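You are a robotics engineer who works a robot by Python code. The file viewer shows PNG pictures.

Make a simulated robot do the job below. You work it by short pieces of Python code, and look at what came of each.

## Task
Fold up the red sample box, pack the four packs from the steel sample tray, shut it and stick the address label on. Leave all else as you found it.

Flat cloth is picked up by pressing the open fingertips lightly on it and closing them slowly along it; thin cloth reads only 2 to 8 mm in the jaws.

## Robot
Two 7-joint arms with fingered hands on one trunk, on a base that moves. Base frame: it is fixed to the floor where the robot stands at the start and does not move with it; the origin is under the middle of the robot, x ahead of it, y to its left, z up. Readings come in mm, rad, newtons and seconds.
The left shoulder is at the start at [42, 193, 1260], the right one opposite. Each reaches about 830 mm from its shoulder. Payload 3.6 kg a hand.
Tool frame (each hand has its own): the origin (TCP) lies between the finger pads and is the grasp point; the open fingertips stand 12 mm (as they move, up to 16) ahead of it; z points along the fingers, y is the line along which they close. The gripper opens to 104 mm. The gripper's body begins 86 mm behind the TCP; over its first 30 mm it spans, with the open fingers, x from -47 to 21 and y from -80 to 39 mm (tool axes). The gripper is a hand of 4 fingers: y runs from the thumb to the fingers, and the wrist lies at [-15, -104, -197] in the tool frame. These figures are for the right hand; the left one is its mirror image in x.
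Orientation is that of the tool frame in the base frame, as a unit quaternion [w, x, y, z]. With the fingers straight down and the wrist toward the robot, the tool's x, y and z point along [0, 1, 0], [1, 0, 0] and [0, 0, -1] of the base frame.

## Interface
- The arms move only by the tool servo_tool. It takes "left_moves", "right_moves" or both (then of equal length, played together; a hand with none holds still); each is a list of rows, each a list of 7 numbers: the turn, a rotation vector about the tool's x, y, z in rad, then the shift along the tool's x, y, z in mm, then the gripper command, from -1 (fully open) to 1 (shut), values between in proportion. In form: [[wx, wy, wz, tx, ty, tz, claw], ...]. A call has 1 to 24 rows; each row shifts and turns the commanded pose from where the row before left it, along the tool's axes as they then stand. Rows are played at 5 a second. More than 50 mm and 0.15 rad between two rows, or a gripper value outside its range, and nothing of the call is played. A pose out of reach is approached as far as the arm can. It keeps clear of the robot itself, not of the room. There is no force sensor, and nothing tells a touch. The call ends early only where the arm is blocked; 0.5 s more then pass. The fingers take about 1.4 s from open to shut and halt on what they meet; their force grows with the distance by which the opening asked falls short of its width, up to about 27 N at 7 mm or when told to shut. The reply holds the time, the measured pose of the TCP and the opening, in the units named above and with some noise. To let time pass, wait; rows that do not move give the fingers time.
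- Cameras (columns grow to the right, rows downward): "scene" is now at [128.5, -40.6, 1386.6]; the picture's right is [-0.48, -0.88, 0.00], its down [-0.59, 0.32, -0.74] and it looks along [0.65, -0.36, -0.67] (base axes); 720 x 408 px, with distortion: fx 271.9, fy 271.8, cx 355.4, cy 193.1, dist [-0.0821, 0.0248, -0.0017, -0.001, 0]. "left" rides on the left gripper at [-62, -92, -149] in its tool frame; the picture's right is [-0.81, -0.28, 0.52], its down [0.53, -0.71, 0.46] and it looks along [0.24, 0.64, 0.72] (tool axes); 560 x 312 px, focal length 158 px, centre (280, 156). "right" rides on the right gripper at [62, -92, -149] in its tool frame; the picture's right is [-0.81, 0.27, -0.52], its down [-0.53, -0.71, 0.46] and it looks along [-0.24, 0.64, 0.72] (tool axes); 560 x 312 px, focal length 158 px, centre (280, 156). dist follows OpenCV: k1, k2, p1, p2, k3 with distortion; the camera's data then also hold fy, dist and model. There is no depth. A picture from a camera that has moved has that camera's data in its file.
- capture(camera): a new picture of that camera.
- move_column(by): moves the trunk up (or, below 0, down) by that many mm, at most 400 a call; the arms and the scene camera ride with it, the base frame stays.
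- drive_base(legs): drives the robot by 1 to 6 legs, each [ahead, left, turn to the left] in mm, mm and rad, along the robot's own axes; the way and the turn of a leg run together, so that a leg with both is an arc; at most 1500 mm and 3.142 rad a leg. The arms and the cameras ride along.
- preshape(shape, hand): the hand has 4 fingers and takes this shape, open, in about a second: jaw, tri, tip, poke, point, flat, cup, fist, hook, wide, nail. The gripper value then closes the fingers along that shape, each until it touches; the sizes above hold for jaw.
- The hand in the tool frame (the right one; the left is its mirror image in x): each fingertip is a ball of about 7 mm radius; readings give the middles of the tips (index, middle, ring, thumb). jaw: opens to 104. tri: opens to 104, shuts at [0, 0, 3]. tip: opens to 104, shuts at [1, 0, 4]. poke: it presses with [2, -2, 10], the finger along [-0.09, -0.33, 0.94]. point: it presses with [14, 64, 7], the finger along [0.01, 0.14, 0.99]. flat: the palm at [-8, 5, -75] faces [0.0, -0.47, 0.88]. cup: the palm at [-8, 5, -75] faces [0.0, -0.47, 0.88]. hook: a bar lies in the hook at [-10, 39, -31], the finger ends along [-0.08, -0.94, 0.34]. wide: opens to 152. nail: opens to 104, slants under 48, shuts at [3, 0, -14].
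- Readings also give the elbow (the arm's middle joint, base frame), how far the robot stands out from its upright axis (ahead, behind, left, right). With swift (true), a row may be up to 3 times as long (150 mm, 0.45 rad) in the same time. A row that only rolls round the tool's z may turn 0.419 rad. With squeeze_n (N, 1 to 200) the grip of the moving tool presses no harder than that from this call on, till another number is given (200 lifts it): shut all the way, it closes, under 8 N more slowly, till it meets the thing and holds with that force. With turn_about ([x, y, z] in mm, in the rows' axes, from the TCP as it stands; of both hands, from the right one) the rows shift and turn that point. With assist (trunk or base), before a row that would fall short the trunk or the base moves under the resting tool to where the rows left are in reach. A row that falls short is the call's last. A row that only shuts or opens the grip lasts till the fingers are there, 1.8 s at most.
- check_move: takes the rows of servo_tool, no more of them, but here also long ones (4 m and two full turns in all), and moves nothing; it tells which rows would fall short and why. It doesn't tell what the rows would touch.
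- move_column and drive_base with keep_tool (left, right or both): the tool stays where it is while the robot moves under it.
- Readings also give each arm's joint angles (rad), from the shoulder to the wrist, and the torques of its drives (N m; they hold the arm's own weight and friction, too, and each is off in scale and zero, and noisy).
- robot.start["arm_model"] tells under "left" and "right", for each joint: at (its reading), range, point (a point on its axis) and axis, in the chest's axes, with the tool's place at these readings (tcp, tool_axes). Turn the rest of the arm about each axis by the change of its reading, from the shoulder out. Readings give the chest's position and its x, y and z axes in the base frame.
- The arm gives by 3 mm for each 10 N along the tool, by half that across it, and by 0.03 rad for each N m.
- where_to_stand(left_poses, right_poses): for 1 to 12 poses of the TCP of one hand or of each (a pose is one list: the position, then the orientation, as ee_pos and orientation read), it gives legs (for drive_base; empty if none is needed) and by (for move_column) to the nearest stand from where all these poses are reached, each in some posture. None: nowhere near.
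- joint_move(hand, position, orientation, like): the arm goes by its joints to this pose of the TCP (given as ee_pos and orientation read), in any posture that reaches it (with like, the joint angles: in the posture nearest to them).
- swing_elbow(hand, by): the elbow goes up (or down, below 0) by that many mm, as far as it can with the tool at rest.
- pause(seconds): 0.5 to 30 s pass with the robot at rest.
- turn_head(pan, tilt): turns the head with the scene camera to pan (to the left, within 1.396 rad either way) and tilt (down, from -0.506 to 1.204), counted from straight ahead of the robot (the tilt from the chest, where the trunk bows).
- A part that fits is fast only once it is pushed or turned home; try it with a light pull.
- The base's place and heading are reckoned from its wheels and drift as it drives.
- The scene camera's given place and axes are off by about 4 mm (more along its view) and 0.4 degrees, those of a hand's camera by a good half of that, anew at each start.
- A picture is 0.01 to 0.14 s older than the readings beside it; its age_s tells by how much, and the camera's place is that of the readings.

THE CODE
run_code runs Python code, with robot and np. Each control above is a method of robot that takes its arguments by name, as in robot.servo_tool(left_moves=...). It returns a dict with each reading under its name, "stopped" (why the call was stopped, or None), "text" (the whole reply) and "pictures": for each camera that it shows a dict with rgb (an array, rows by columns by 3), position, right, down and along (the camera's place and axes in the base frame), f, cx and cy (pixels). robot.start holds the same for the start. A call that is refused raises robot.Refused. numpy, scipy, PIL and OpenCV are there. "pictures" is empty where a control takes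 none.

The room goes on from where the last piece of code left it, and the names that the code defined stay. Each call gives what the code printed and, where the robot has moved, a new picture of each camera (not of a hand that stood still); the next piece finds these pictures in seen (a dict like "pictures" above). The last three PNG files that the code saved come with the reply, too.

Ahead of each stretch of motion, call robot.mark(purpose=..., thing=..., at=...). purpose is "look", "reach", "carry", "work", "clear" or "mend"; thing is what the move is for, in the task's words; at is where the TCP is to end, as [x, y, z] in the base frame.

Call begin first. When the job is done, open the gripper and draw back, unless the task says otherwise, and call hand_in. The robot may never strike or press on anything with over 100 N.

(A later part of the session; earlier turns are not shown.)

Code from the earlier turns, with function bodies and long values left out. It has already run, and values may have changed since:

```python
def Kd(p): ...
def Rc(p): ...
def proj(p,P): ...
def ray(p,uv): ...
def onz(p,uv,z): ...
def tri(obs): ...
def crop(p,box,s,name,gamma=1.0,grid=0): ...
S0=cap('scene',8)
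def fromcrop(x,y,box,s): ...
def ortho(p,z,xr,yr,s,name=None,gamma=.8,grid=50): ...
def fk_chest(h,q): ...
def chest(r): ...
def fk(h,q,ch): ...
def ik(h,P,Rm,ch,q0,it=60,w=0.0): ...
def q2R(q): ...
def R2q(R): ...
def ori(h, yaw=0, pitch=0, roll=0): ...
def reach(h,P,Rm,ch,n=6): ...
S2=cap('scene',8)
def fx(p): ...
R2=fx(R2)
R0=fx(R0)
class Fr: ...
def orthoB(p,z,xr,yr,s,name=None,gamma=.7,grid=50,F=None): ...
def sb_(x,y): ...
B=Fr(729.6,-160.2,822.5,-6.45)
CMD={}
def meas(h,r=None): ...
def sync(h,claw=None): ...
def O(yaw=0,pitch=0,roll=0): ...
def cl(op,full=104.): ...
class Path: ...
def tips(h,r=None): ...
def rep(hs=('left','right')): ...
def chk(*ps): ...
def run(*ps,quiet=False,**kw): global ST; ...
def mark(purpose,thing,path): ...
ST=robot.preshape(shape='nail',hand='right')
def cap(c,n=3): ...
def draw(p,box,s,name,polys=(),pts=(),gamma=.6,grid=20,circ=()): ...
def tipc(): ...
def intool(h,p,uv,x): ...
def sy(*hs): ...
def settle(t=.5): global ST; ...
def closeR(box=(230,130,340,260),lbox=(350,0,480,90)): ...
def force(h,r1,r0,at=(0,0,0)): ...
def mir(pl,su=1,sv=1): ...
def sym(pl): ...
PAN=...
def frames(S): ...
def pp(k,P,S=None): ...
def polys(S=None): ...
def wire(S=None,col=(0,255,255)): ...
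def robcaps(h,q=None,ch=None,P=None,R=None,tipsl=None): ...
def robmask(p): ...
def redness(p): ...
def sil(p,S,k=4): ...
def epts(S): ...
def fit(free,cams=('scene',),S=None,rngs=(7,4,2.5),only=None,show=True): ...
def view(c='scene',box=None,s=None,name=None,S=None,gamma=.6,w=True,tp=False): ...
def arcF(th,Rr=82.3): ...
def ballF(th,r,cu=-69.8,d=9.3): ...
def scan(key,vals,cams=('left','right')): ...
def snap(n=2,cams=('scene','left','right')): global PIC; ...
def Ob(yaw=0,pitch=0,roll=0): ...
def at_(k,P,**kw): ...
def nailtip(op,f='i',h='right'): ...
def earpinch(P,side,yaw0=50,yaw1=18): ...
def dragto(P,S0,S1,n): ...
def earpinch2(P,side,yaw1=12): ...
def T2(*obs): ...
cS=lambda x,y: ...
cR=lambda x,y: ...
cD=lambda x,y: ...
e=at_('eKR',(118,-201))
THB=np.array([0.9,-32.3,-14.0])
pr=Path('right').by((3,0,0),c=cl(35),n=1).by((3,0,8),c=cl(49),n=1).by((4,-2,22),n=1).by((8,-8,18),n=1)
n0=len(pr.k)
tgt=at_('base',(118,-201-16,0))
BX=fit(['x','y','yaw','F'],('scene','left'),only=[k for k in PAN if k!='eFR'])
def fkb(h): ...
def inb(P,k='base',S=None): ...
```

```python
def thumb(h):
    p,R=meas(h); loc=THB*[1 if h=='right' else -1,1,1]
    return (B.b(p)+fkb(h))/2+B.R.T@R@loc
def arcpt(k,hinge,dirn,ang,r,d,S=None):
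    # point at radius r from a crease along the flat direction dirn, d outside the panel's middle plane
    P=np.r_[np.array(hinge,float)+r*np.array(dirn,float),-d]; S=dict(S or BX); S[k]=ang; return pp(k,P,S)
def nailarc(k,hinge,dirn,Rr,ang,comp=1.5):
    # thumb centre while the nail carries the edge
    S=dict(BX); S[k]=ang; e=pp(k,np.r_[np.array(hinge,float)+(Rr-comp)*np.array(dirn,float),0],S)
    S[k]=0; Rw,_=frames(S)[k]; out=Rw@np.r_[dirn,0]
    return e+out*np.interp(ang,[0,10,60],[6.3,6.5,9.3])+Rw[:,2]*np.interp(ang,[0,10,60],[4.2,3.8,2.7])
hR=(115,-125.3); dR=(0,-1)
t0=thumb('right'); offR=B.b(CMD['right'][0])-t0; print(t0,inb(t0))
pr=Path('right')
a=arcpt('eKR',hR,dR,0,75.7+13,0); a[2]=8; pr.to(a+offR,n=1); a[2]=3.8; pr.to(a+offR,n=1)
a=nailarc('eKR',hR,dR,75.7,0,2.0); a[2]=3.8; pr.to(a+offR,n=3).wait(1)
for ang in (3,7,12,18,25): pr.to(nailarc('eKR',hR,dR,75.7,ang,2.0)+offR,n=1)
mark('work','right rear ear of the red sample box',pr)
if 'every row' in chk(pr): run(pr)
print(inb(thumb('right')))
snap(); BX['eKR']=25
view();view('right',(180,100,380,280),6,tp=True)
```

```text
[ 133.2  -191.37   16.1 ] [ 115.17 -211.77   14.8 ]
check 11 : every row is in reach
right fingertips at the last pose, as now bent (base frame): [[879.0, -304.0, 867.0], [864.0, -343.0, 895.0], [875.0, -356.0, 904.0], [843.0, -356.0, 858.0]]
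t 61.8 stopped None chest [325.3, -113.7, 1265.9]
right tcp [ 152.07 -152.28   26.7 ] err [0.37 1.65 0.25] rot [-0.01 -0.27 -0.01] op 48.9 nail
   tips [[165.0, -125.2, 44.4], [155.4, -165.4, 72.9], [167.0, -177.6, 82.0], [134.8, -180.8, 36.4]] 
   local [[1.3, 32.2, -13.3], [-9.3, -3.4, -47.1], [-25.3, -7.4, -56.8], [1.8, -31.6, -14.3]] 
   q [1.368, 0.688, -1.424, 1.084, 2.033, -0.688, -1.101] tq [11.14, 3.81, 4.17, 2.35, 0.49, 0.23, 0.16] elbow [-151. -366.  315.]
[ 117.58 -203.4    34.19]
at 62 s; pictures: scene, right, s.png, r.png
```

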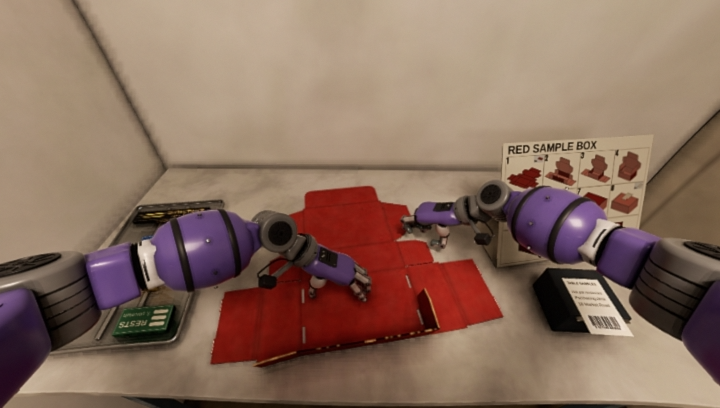

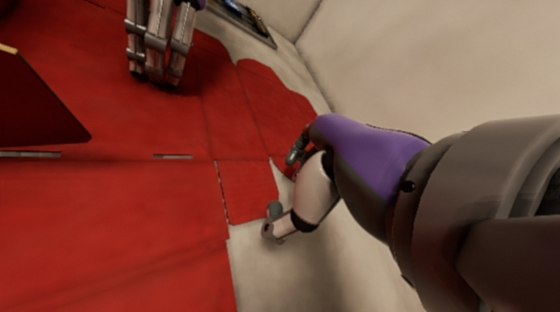

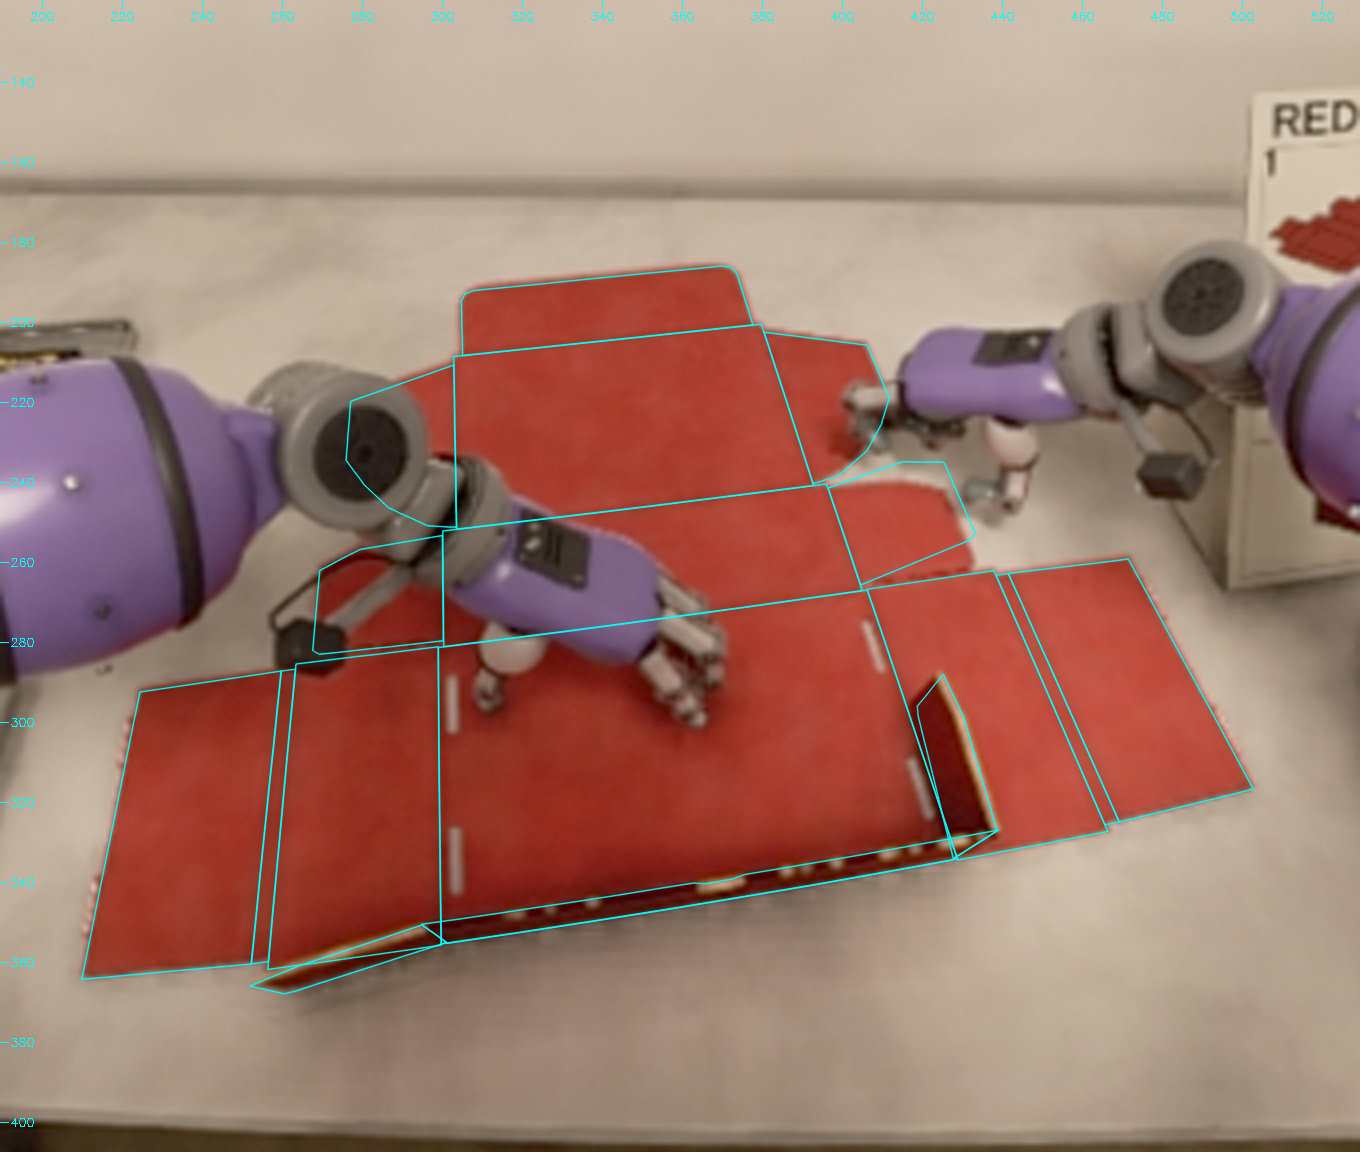

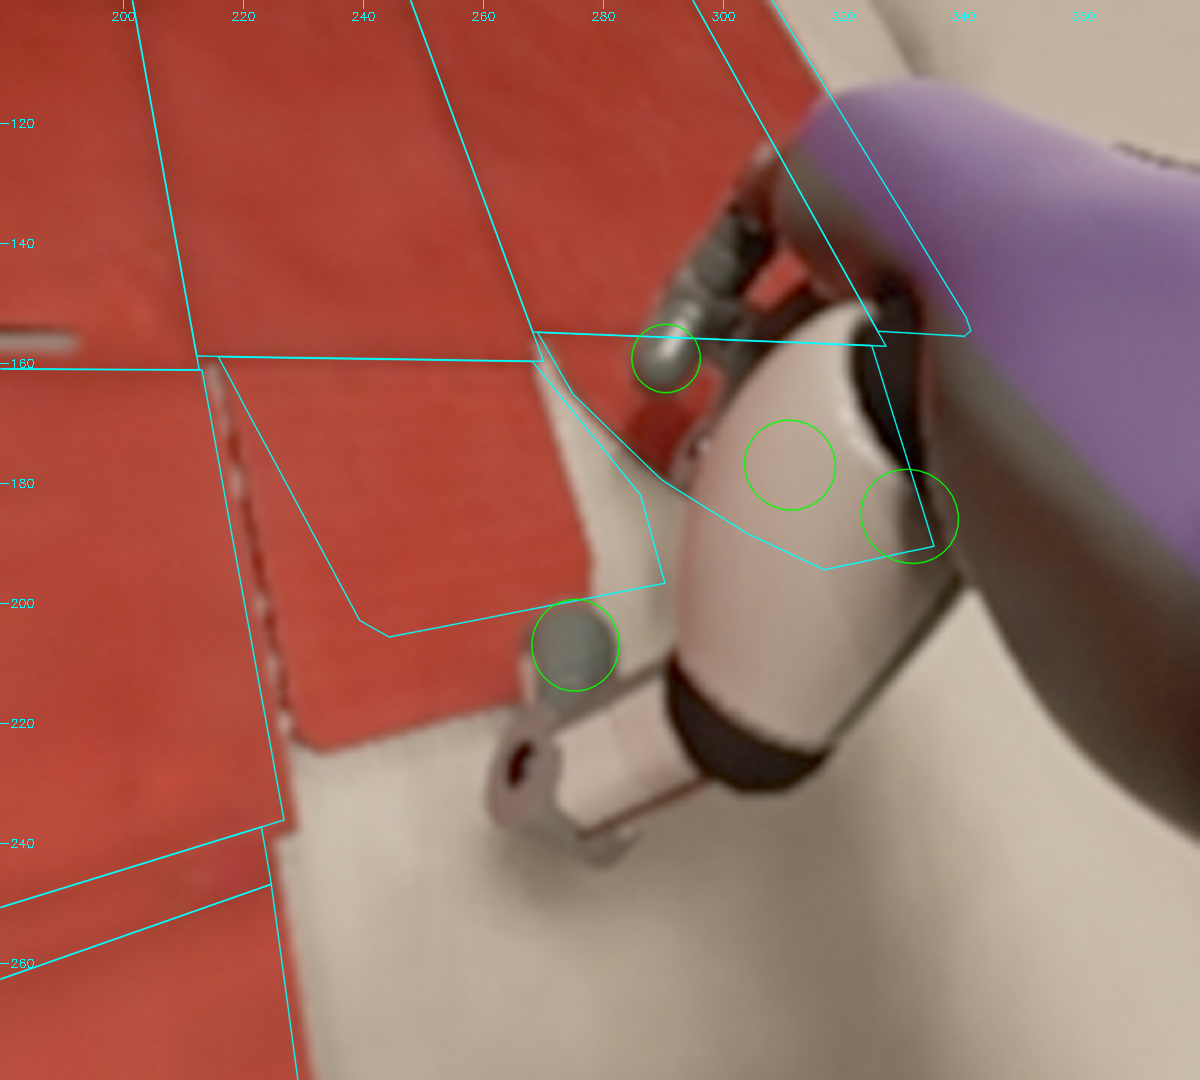

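```python
t0=thumb('right'); offR=B.b(CMD['right'][0])-t0
pr=Path('right')
a=arcpt('eKR',hR,dR,0,75.7+13,0); a[2]=16; pr.to(a+offR,n=1); a[2]=7; pr.to(a+offR,n=1); a[2]=3.5; pr.to(a+offR,n=1)
a=nailarc('eKR',hR,dR,75.7,0,3.0); a[2]=3.5; pr.to(a+offR,n=3).wait(1)
mark('mend','right rear ear of the red sample box',pr)
r0=ST
run(pr); print(inb(thumb('right')),force('right',ST,r0,THB))
snap(3,('scene','right')); BX['eKR']=0
view('right',(230,160,330,260),10,tp=True); view('scene',(390,210,470,280),12,tp=True)
```

```text
t 63.7 stopped None chest [325.0, -115.0, 1266.1]
right tcp [ 150.22 -159.03   -4.7 ] err [ 0.91 -3.78  0.84] rot [-0.43 -0.06 -0.16] op 49.1 nail
   tips [[163.3, -131.8, 12.8], [153.7, -171.8, 41.6], [165.2, -184.0, 50.7], [133.4, -189.6, 5.6]] 
   local [[1.3, 32.2, -13.3], [-9.3, -3.4, -47.1], [-25.3, -7.4, -56.8], [0.3, -33.2, -14.9]] 
   q [1.304, 0.634, -1.375, 0.974, 2.051, -0.698, -1.203] tq [9.57, -1.25, 3.11, 4.84, 0.83, 0.32, 0.3] elbow [-154. -348.  293.]
[ 115.62 -209.05    3.92] (array([-2.02, -7.3 ,  5.78]), array([ 0.49, -0.17, -0.3 ,  0.56, -0.21, -0.01,  0.03]))
at 64 s; pictures: scene, right, r.png, s.png
```

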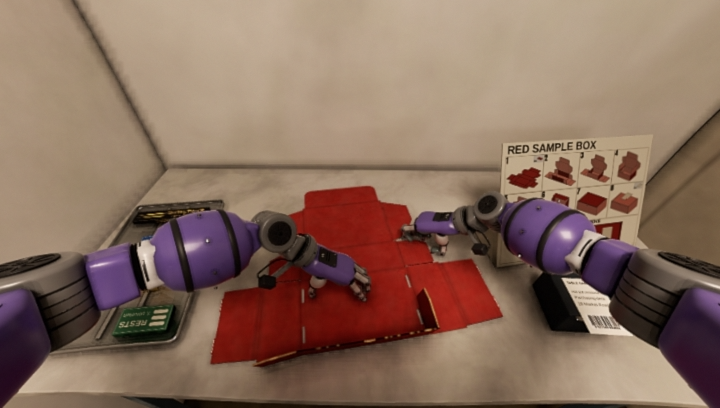

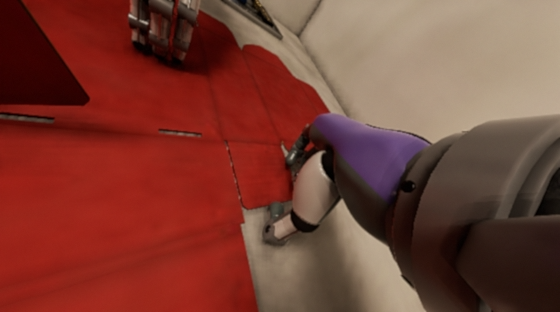

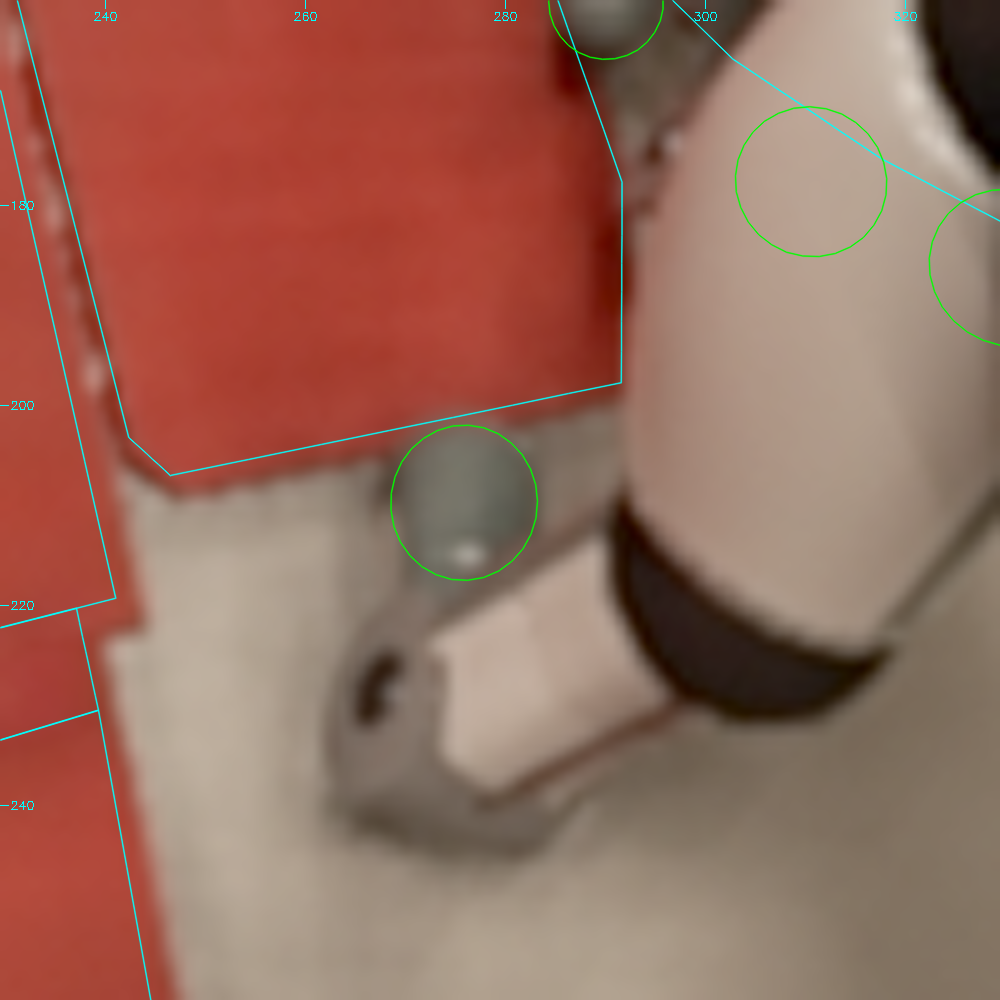

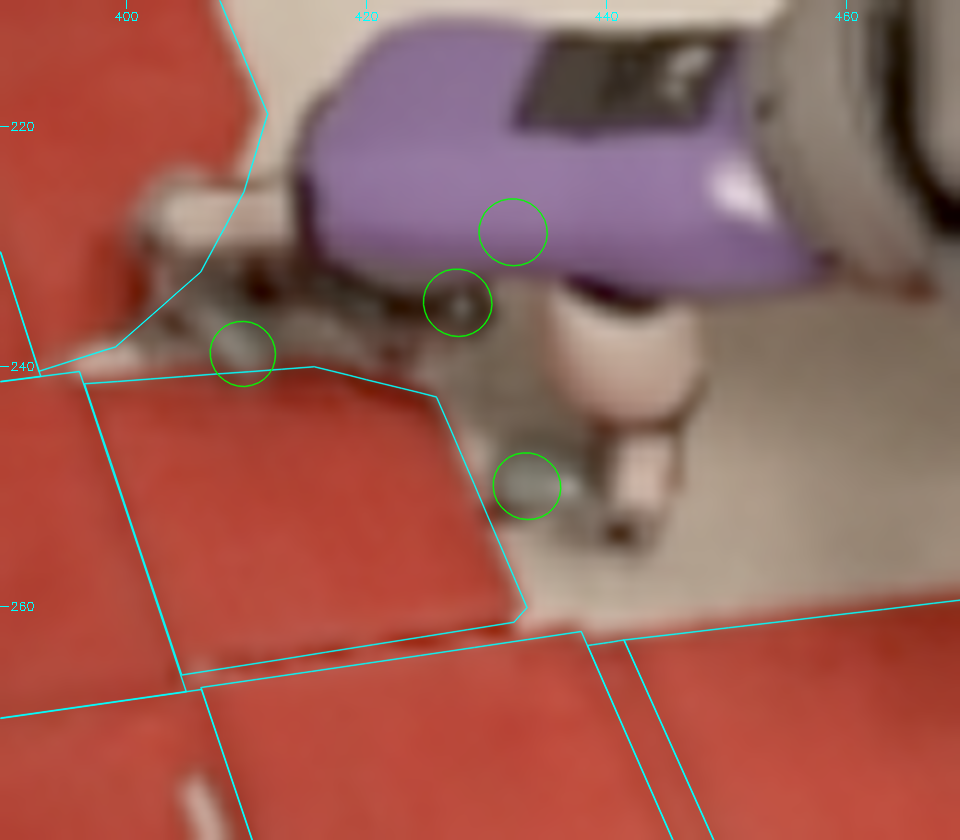

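```python
pr=Path('right')
a=nailarc('eKR',hR,dR,75.7,0,4.5); a[2]=3.5; pr.to(a+offR,n=1)
for ang in (2,5,9,14,20,27): pr.to(nailarc('eKR',hR,dR,75.7,ang,4.5)+offR,n=1)
mark('work','right rear ear of the red sample box',pr)
run(pr); print(inb(thumb('right')),force('right',ST,r0,THB))
snap(3,('scene','right')); BX['eKR']=26
view('right',(200,130,330,260),8,tp=True); view('scene',(370,200,480,290),10,tp=True)
```

```text
t 65.6 stopped None chest [327.2, -114.7, 1266.3]
right tcp [ 149.81 -153.64   27.8 ] err [ 1.87 -6.39 -0.21] rot [-0.37 -0.31 -0.13] op 46.4 nail
   tips [[162.8, -126.4, 45.3], [153.1, -166.5, 74.1], [164.6, -178.7, 83.3], [133.7, -181.8, 38.6]] 
   local [[1.3, 32.2, -13.3], [-9.3, -3.4, -47.1], [-25.3, -7.4, -56.8], [0.8, -30.7, -15.1]] 
   q [1.377, 0.695, -1.438, 1.103, 2.025, -0.677, -1.084] tq [9.6, -4.49, 3.49, 6.27, 1.7, -0.27, 0.57] elbow [-154. -366.  315.]
[ 116.95 -203.71   36.11] (array([  1.55, -11.47,   3.3 ]), array([ 0.71, -0.87, -0.1 , -0.25, -0.18, -0.09, -0.02]))
at 66 s; pictures: scene, right, r.png, s.png
```

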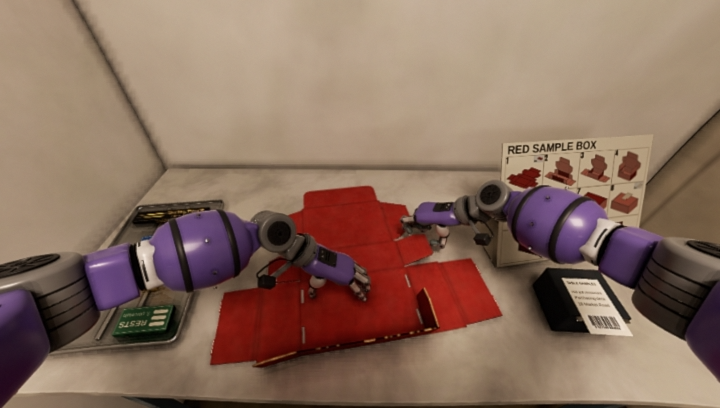

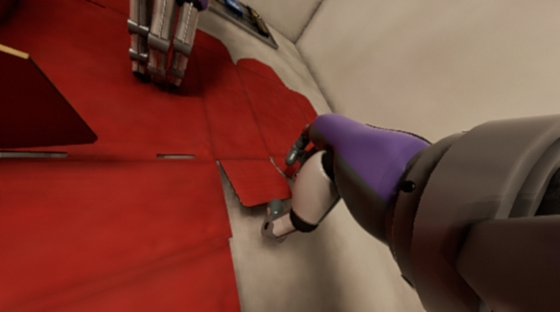

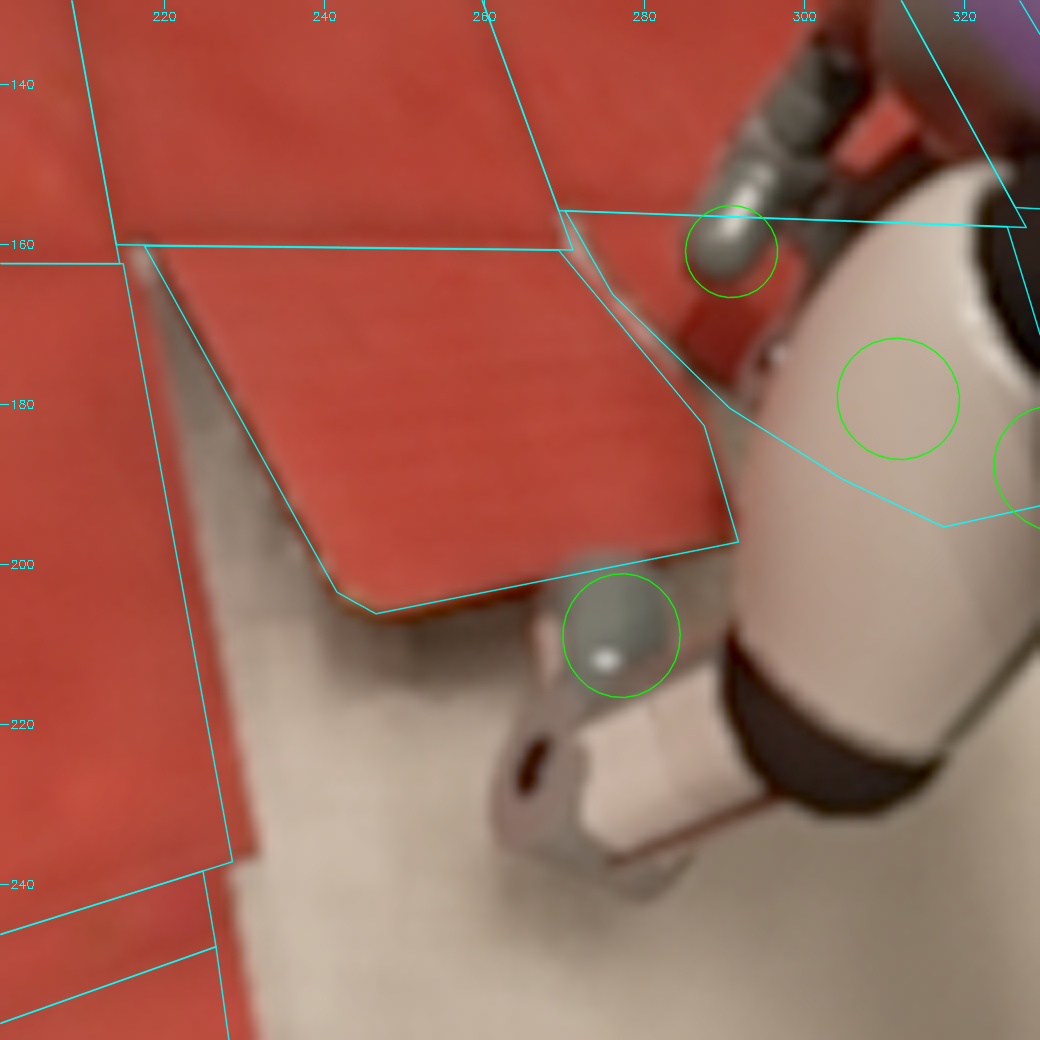

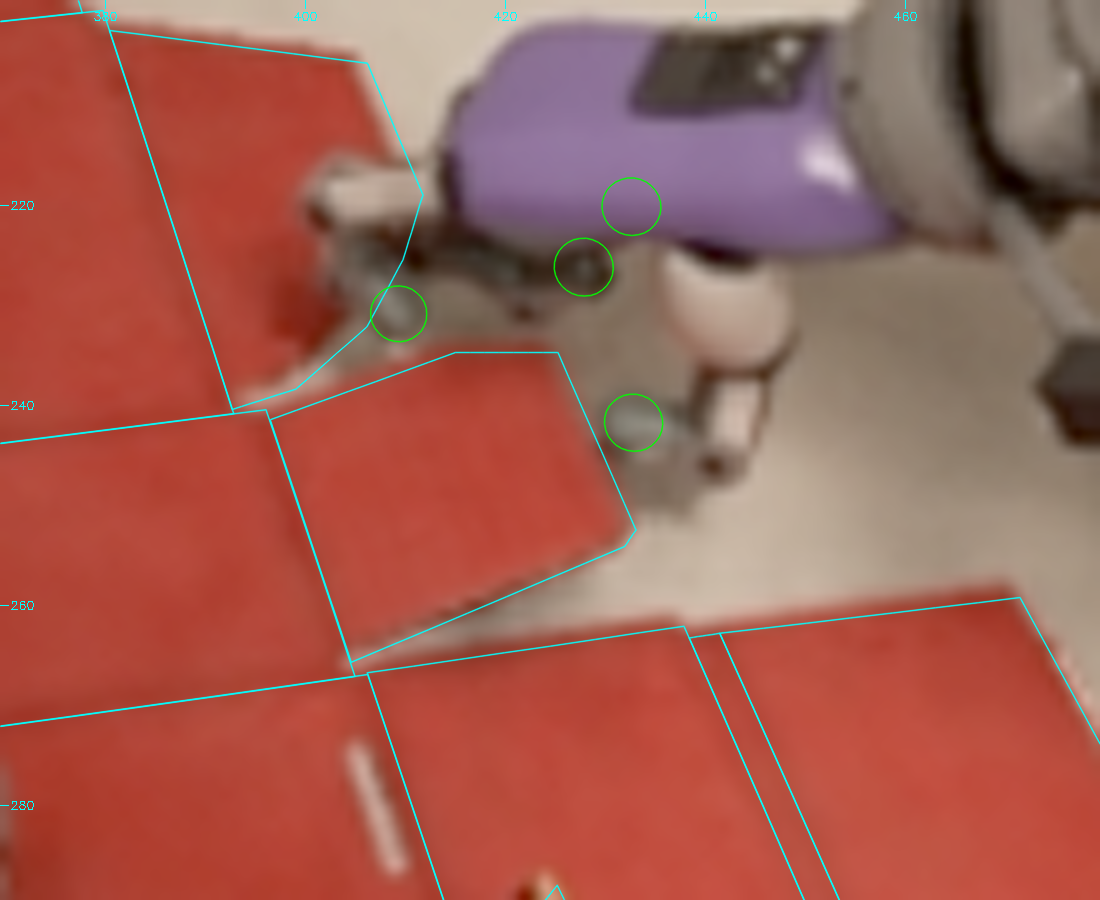

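```python
pr=Path('right')
for ang,c_ in ((36,4),(46,3.2),(57,2.2)): pr.to(nailarc('eKR',hR,dR,75.7,ang,c_)+offR,n=1)
for ang,r_,d_ in ((68,81.5,7.3),(78,80,8.3),(86,75,9.3),(94,69,9.3),(108,64,9.3),(123,61,9.3),(138,59,9),(152,58,8.3),(163,57,7.8),(171,56,7.3)):
    pr.to(arcpt('eKR',hR,dR,ang,r_,d_)+offR,n=1)
pr.wait(4)
mark('work','right rear ear of the red sample box',pr)
if 'every row' in chk(pr): run(pr)
print(inb(thumb('right')),force('right',ST,r0,THB))
snap(2); BX['eKR']=171
view('right',tp=True); view('scene'); view('left')
```

```text
check 17 : every row is in reach
right fingertips at the last pose, as now bent (base frame): [[869.0, -172.0, 849.0], [854.0, -211.0, 877.0], [865.0, -224.0, 886.0], [834.0, -224.0, 842.0]]
t 69.1 stopped None chest [326.7, -112.6, 1266.2]
right tcp [126.53 -23.43   8.7 ] err [-0.43  0.53  0.47] rot [ 0.01 -0.15 -0.  ] op 48.9 nail
   tips [[139.5, 3.7, 26.4], [129.9, -36.6, 54.9], [141.5, -48.8, 64.0], [109.5, -52.6, 18.2]] 
   local [[1.3, 32.2, -13.3], [-9.3, -3.4, -47.1], [-25.3, -7.4, -56.8], [1.3, -32.1, -14.2]] 
   q [1.435, 0.511, -1.646, 1.22, 1.754, -0.442, -0.634] tq [11.9, 1.76, 4.38, 2.22, 0.25, 0.55, 0.13] elbow [-123. -314.  310.]
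[115.12 -70.6   16.49] (array([-2.28, -2.31,  1.79]), array([ 0.67, -1.  , -0.08, -0.16, -0.22, -0.11,  0.  ]))
at 69 s; pictures: scene, right, r.png, s.png, l.png
```

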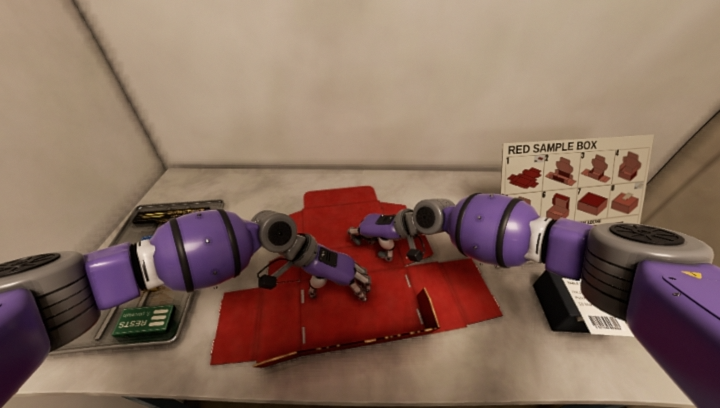

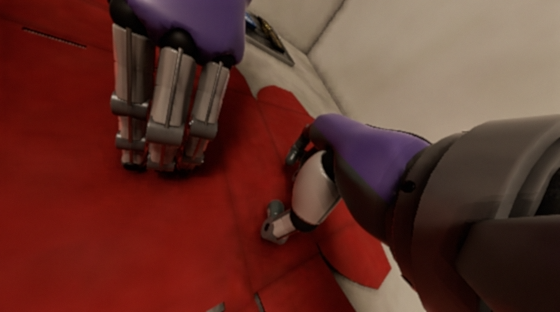

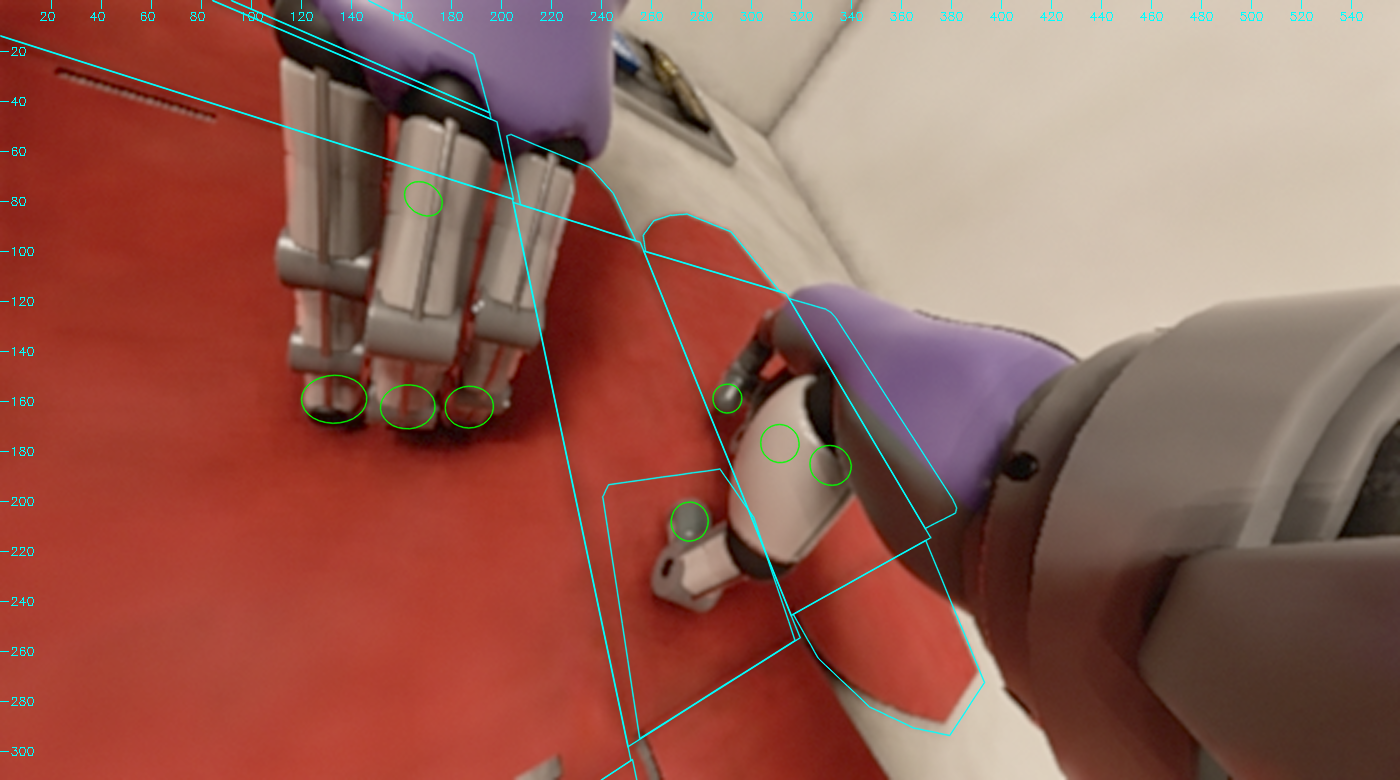

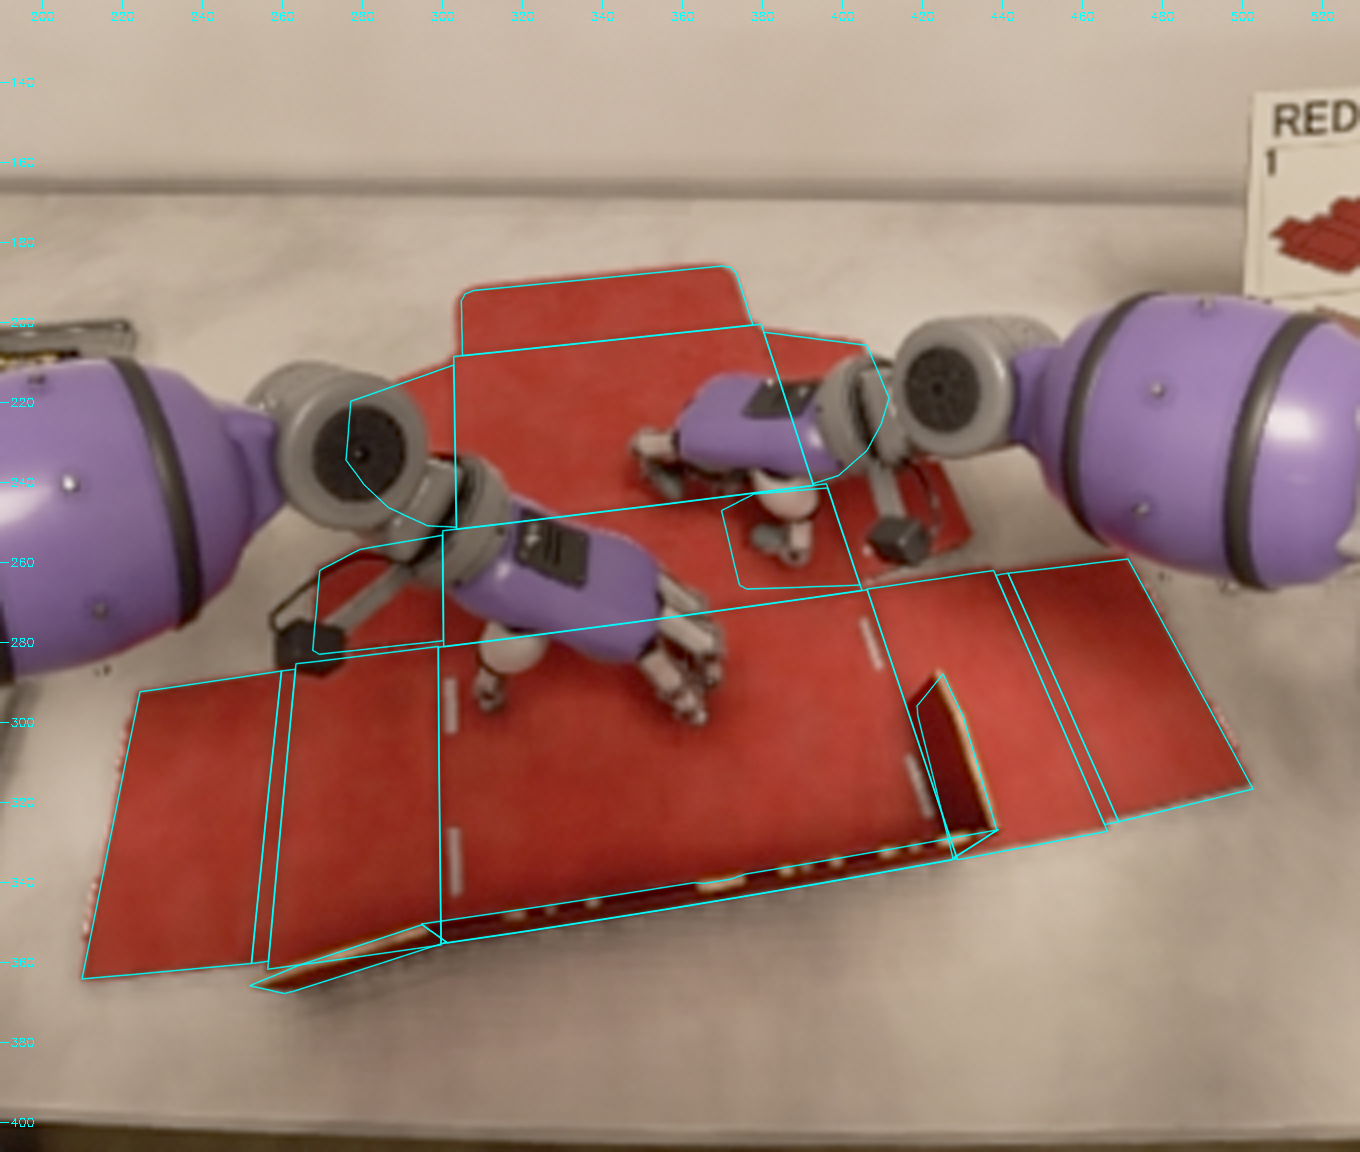

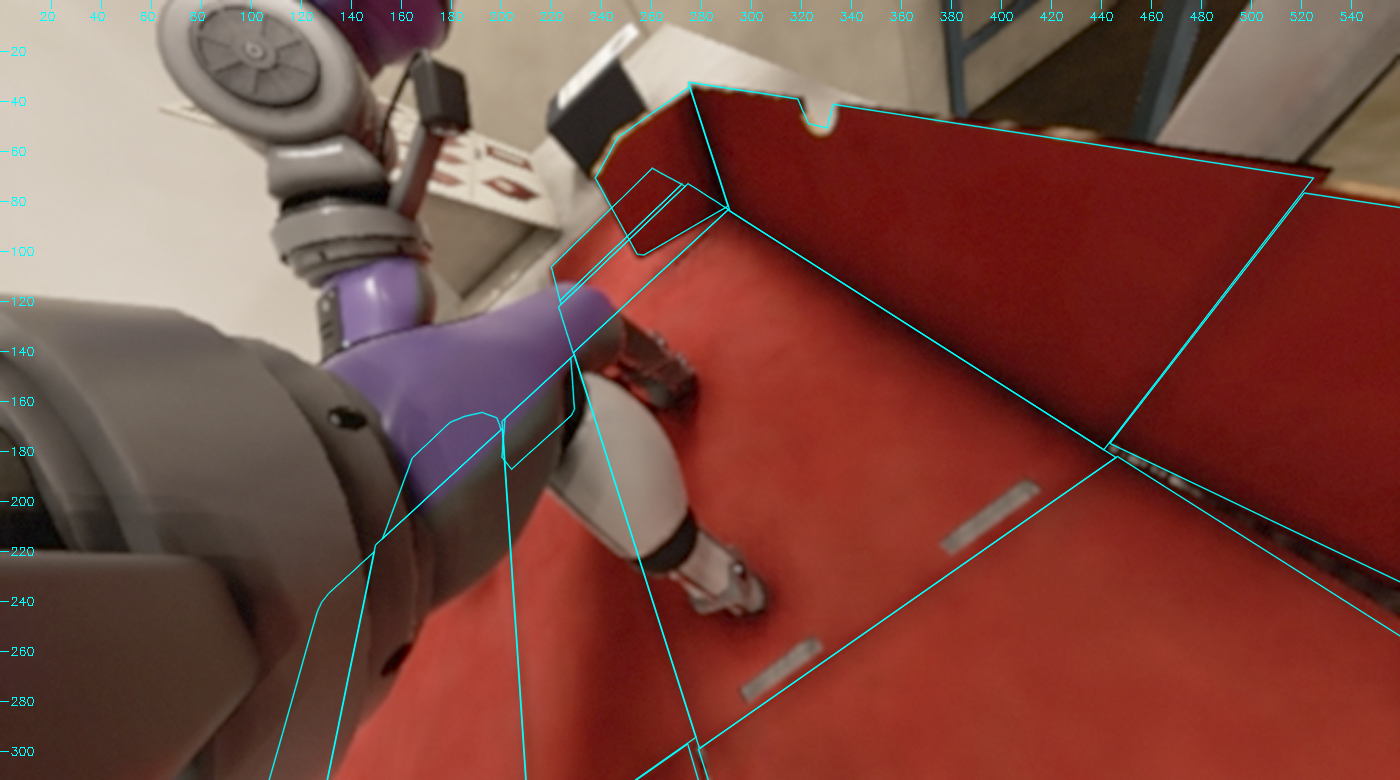

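```python
BX['eKR']=25
BX=fit(['x','y','yaw','eKR'],('scene','right'),rngs=(8,4,2.5))
view('scene',(370,200,480,290),10)
```

```text
{'x': -15.6, 'y': -1.5, 'yaw': 10.0, 'eKR': 23.6} n [267, 47] med 0.49
at 69 s; pictures: s.png
```

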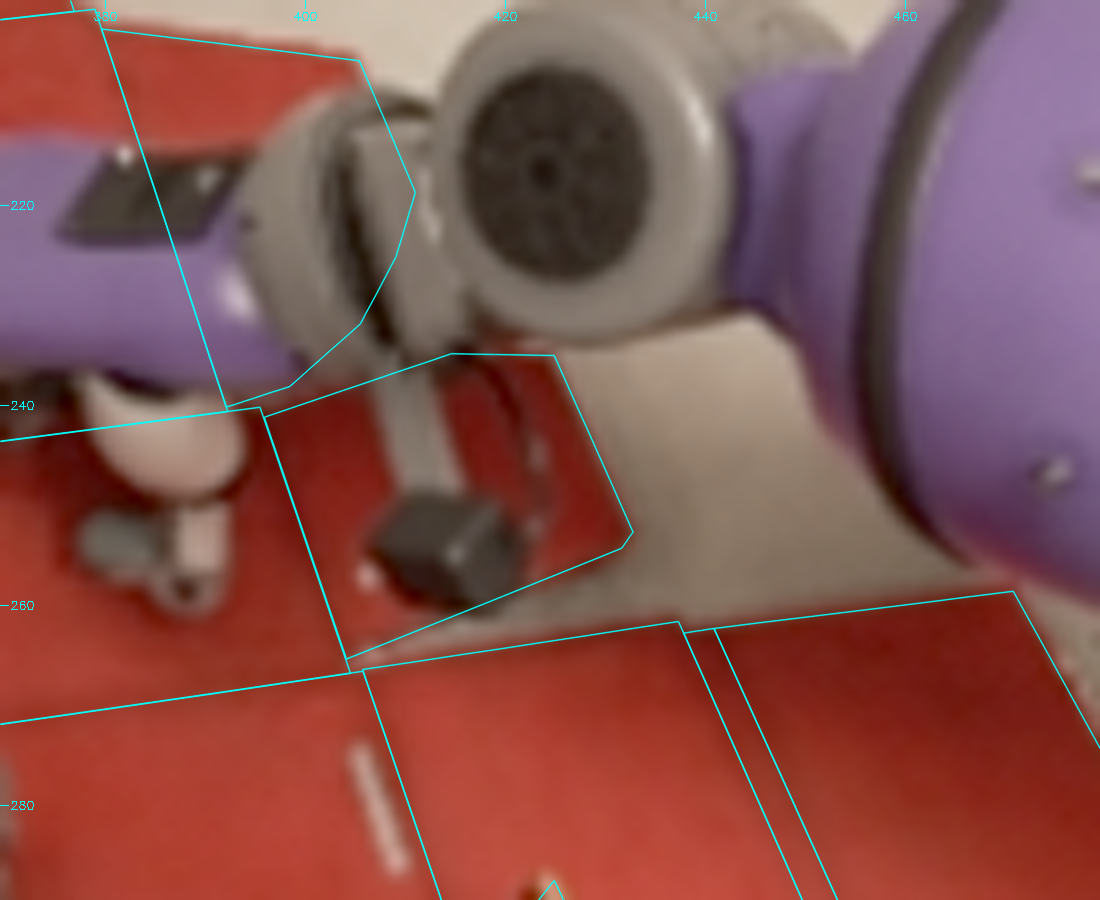

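```python
Rk=Ob(52,13)
pr=Path('right')
pr.to(at_('base',(115,-110,42)),Rk,n=2,at=THB).to(at_('base',(115,-190,50)),n=2,at=THB).to(at_('base',(115,-213,36)),n=1,at=THB).to(at_('base',(115,-211,17)),n=1,at=THB).to(at_('base',(115,-189,15)),n=2,at=THB)
for ang,r_,d_ in ((30,64,8.3),(42,64,8.5),(55,64,9),(69,63,9.3),(83,62,9.3),(97,61,9.3)): pr.to(arcpt('eKR',hR,dR,ang,r_,d_),n=1,at=THB)
mark('mend','right rear ear of the red sample box',pr)
if 'every row' in chk(pr): run(pr)
snap(2); BX['eKR']=97
view('right',tp=True); view('scene')
```

```text
check 14 : every row is in reach
right fingertips at the last pose, as now bent (base frame): [[872.0, -227.0, 899.0], [856.0, -268.0, 924.0], [866.0, -281.0, 933.0], [837.0, -279.0, 886.0]]
t 72.4 stopped None chest [326.7, -114.0, 1266.3]
right tcp [136.14 -75.48  58.1 ] err [-0.6   1.05  1.5 ] rot [-0.06 -0.26 -0.11] op 49.5 nail
   tips [[148.3, -49.8, 78.3], [137.6, -92.1, 103.3], [148.8, -105.0, 111.9], [117.9, -106.3, 63.2]] 
   local [[1.3, 32.2, -13.3], [-9.3, -3.4, -47.1], [-25.3, -7.4, -56.8], [1.5, -33.7, -13.1]] 
   q [1.412, 0.684, -1.494, 1.318, 1.901, -0.517, -0.834] tq [10.93, 2.4, 4.52, 3.1, 0.49, 0.32, 0.11] elbow [-147. -362.  319.]
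at 72 s; pictures: scene, right, r.png, s.png
```

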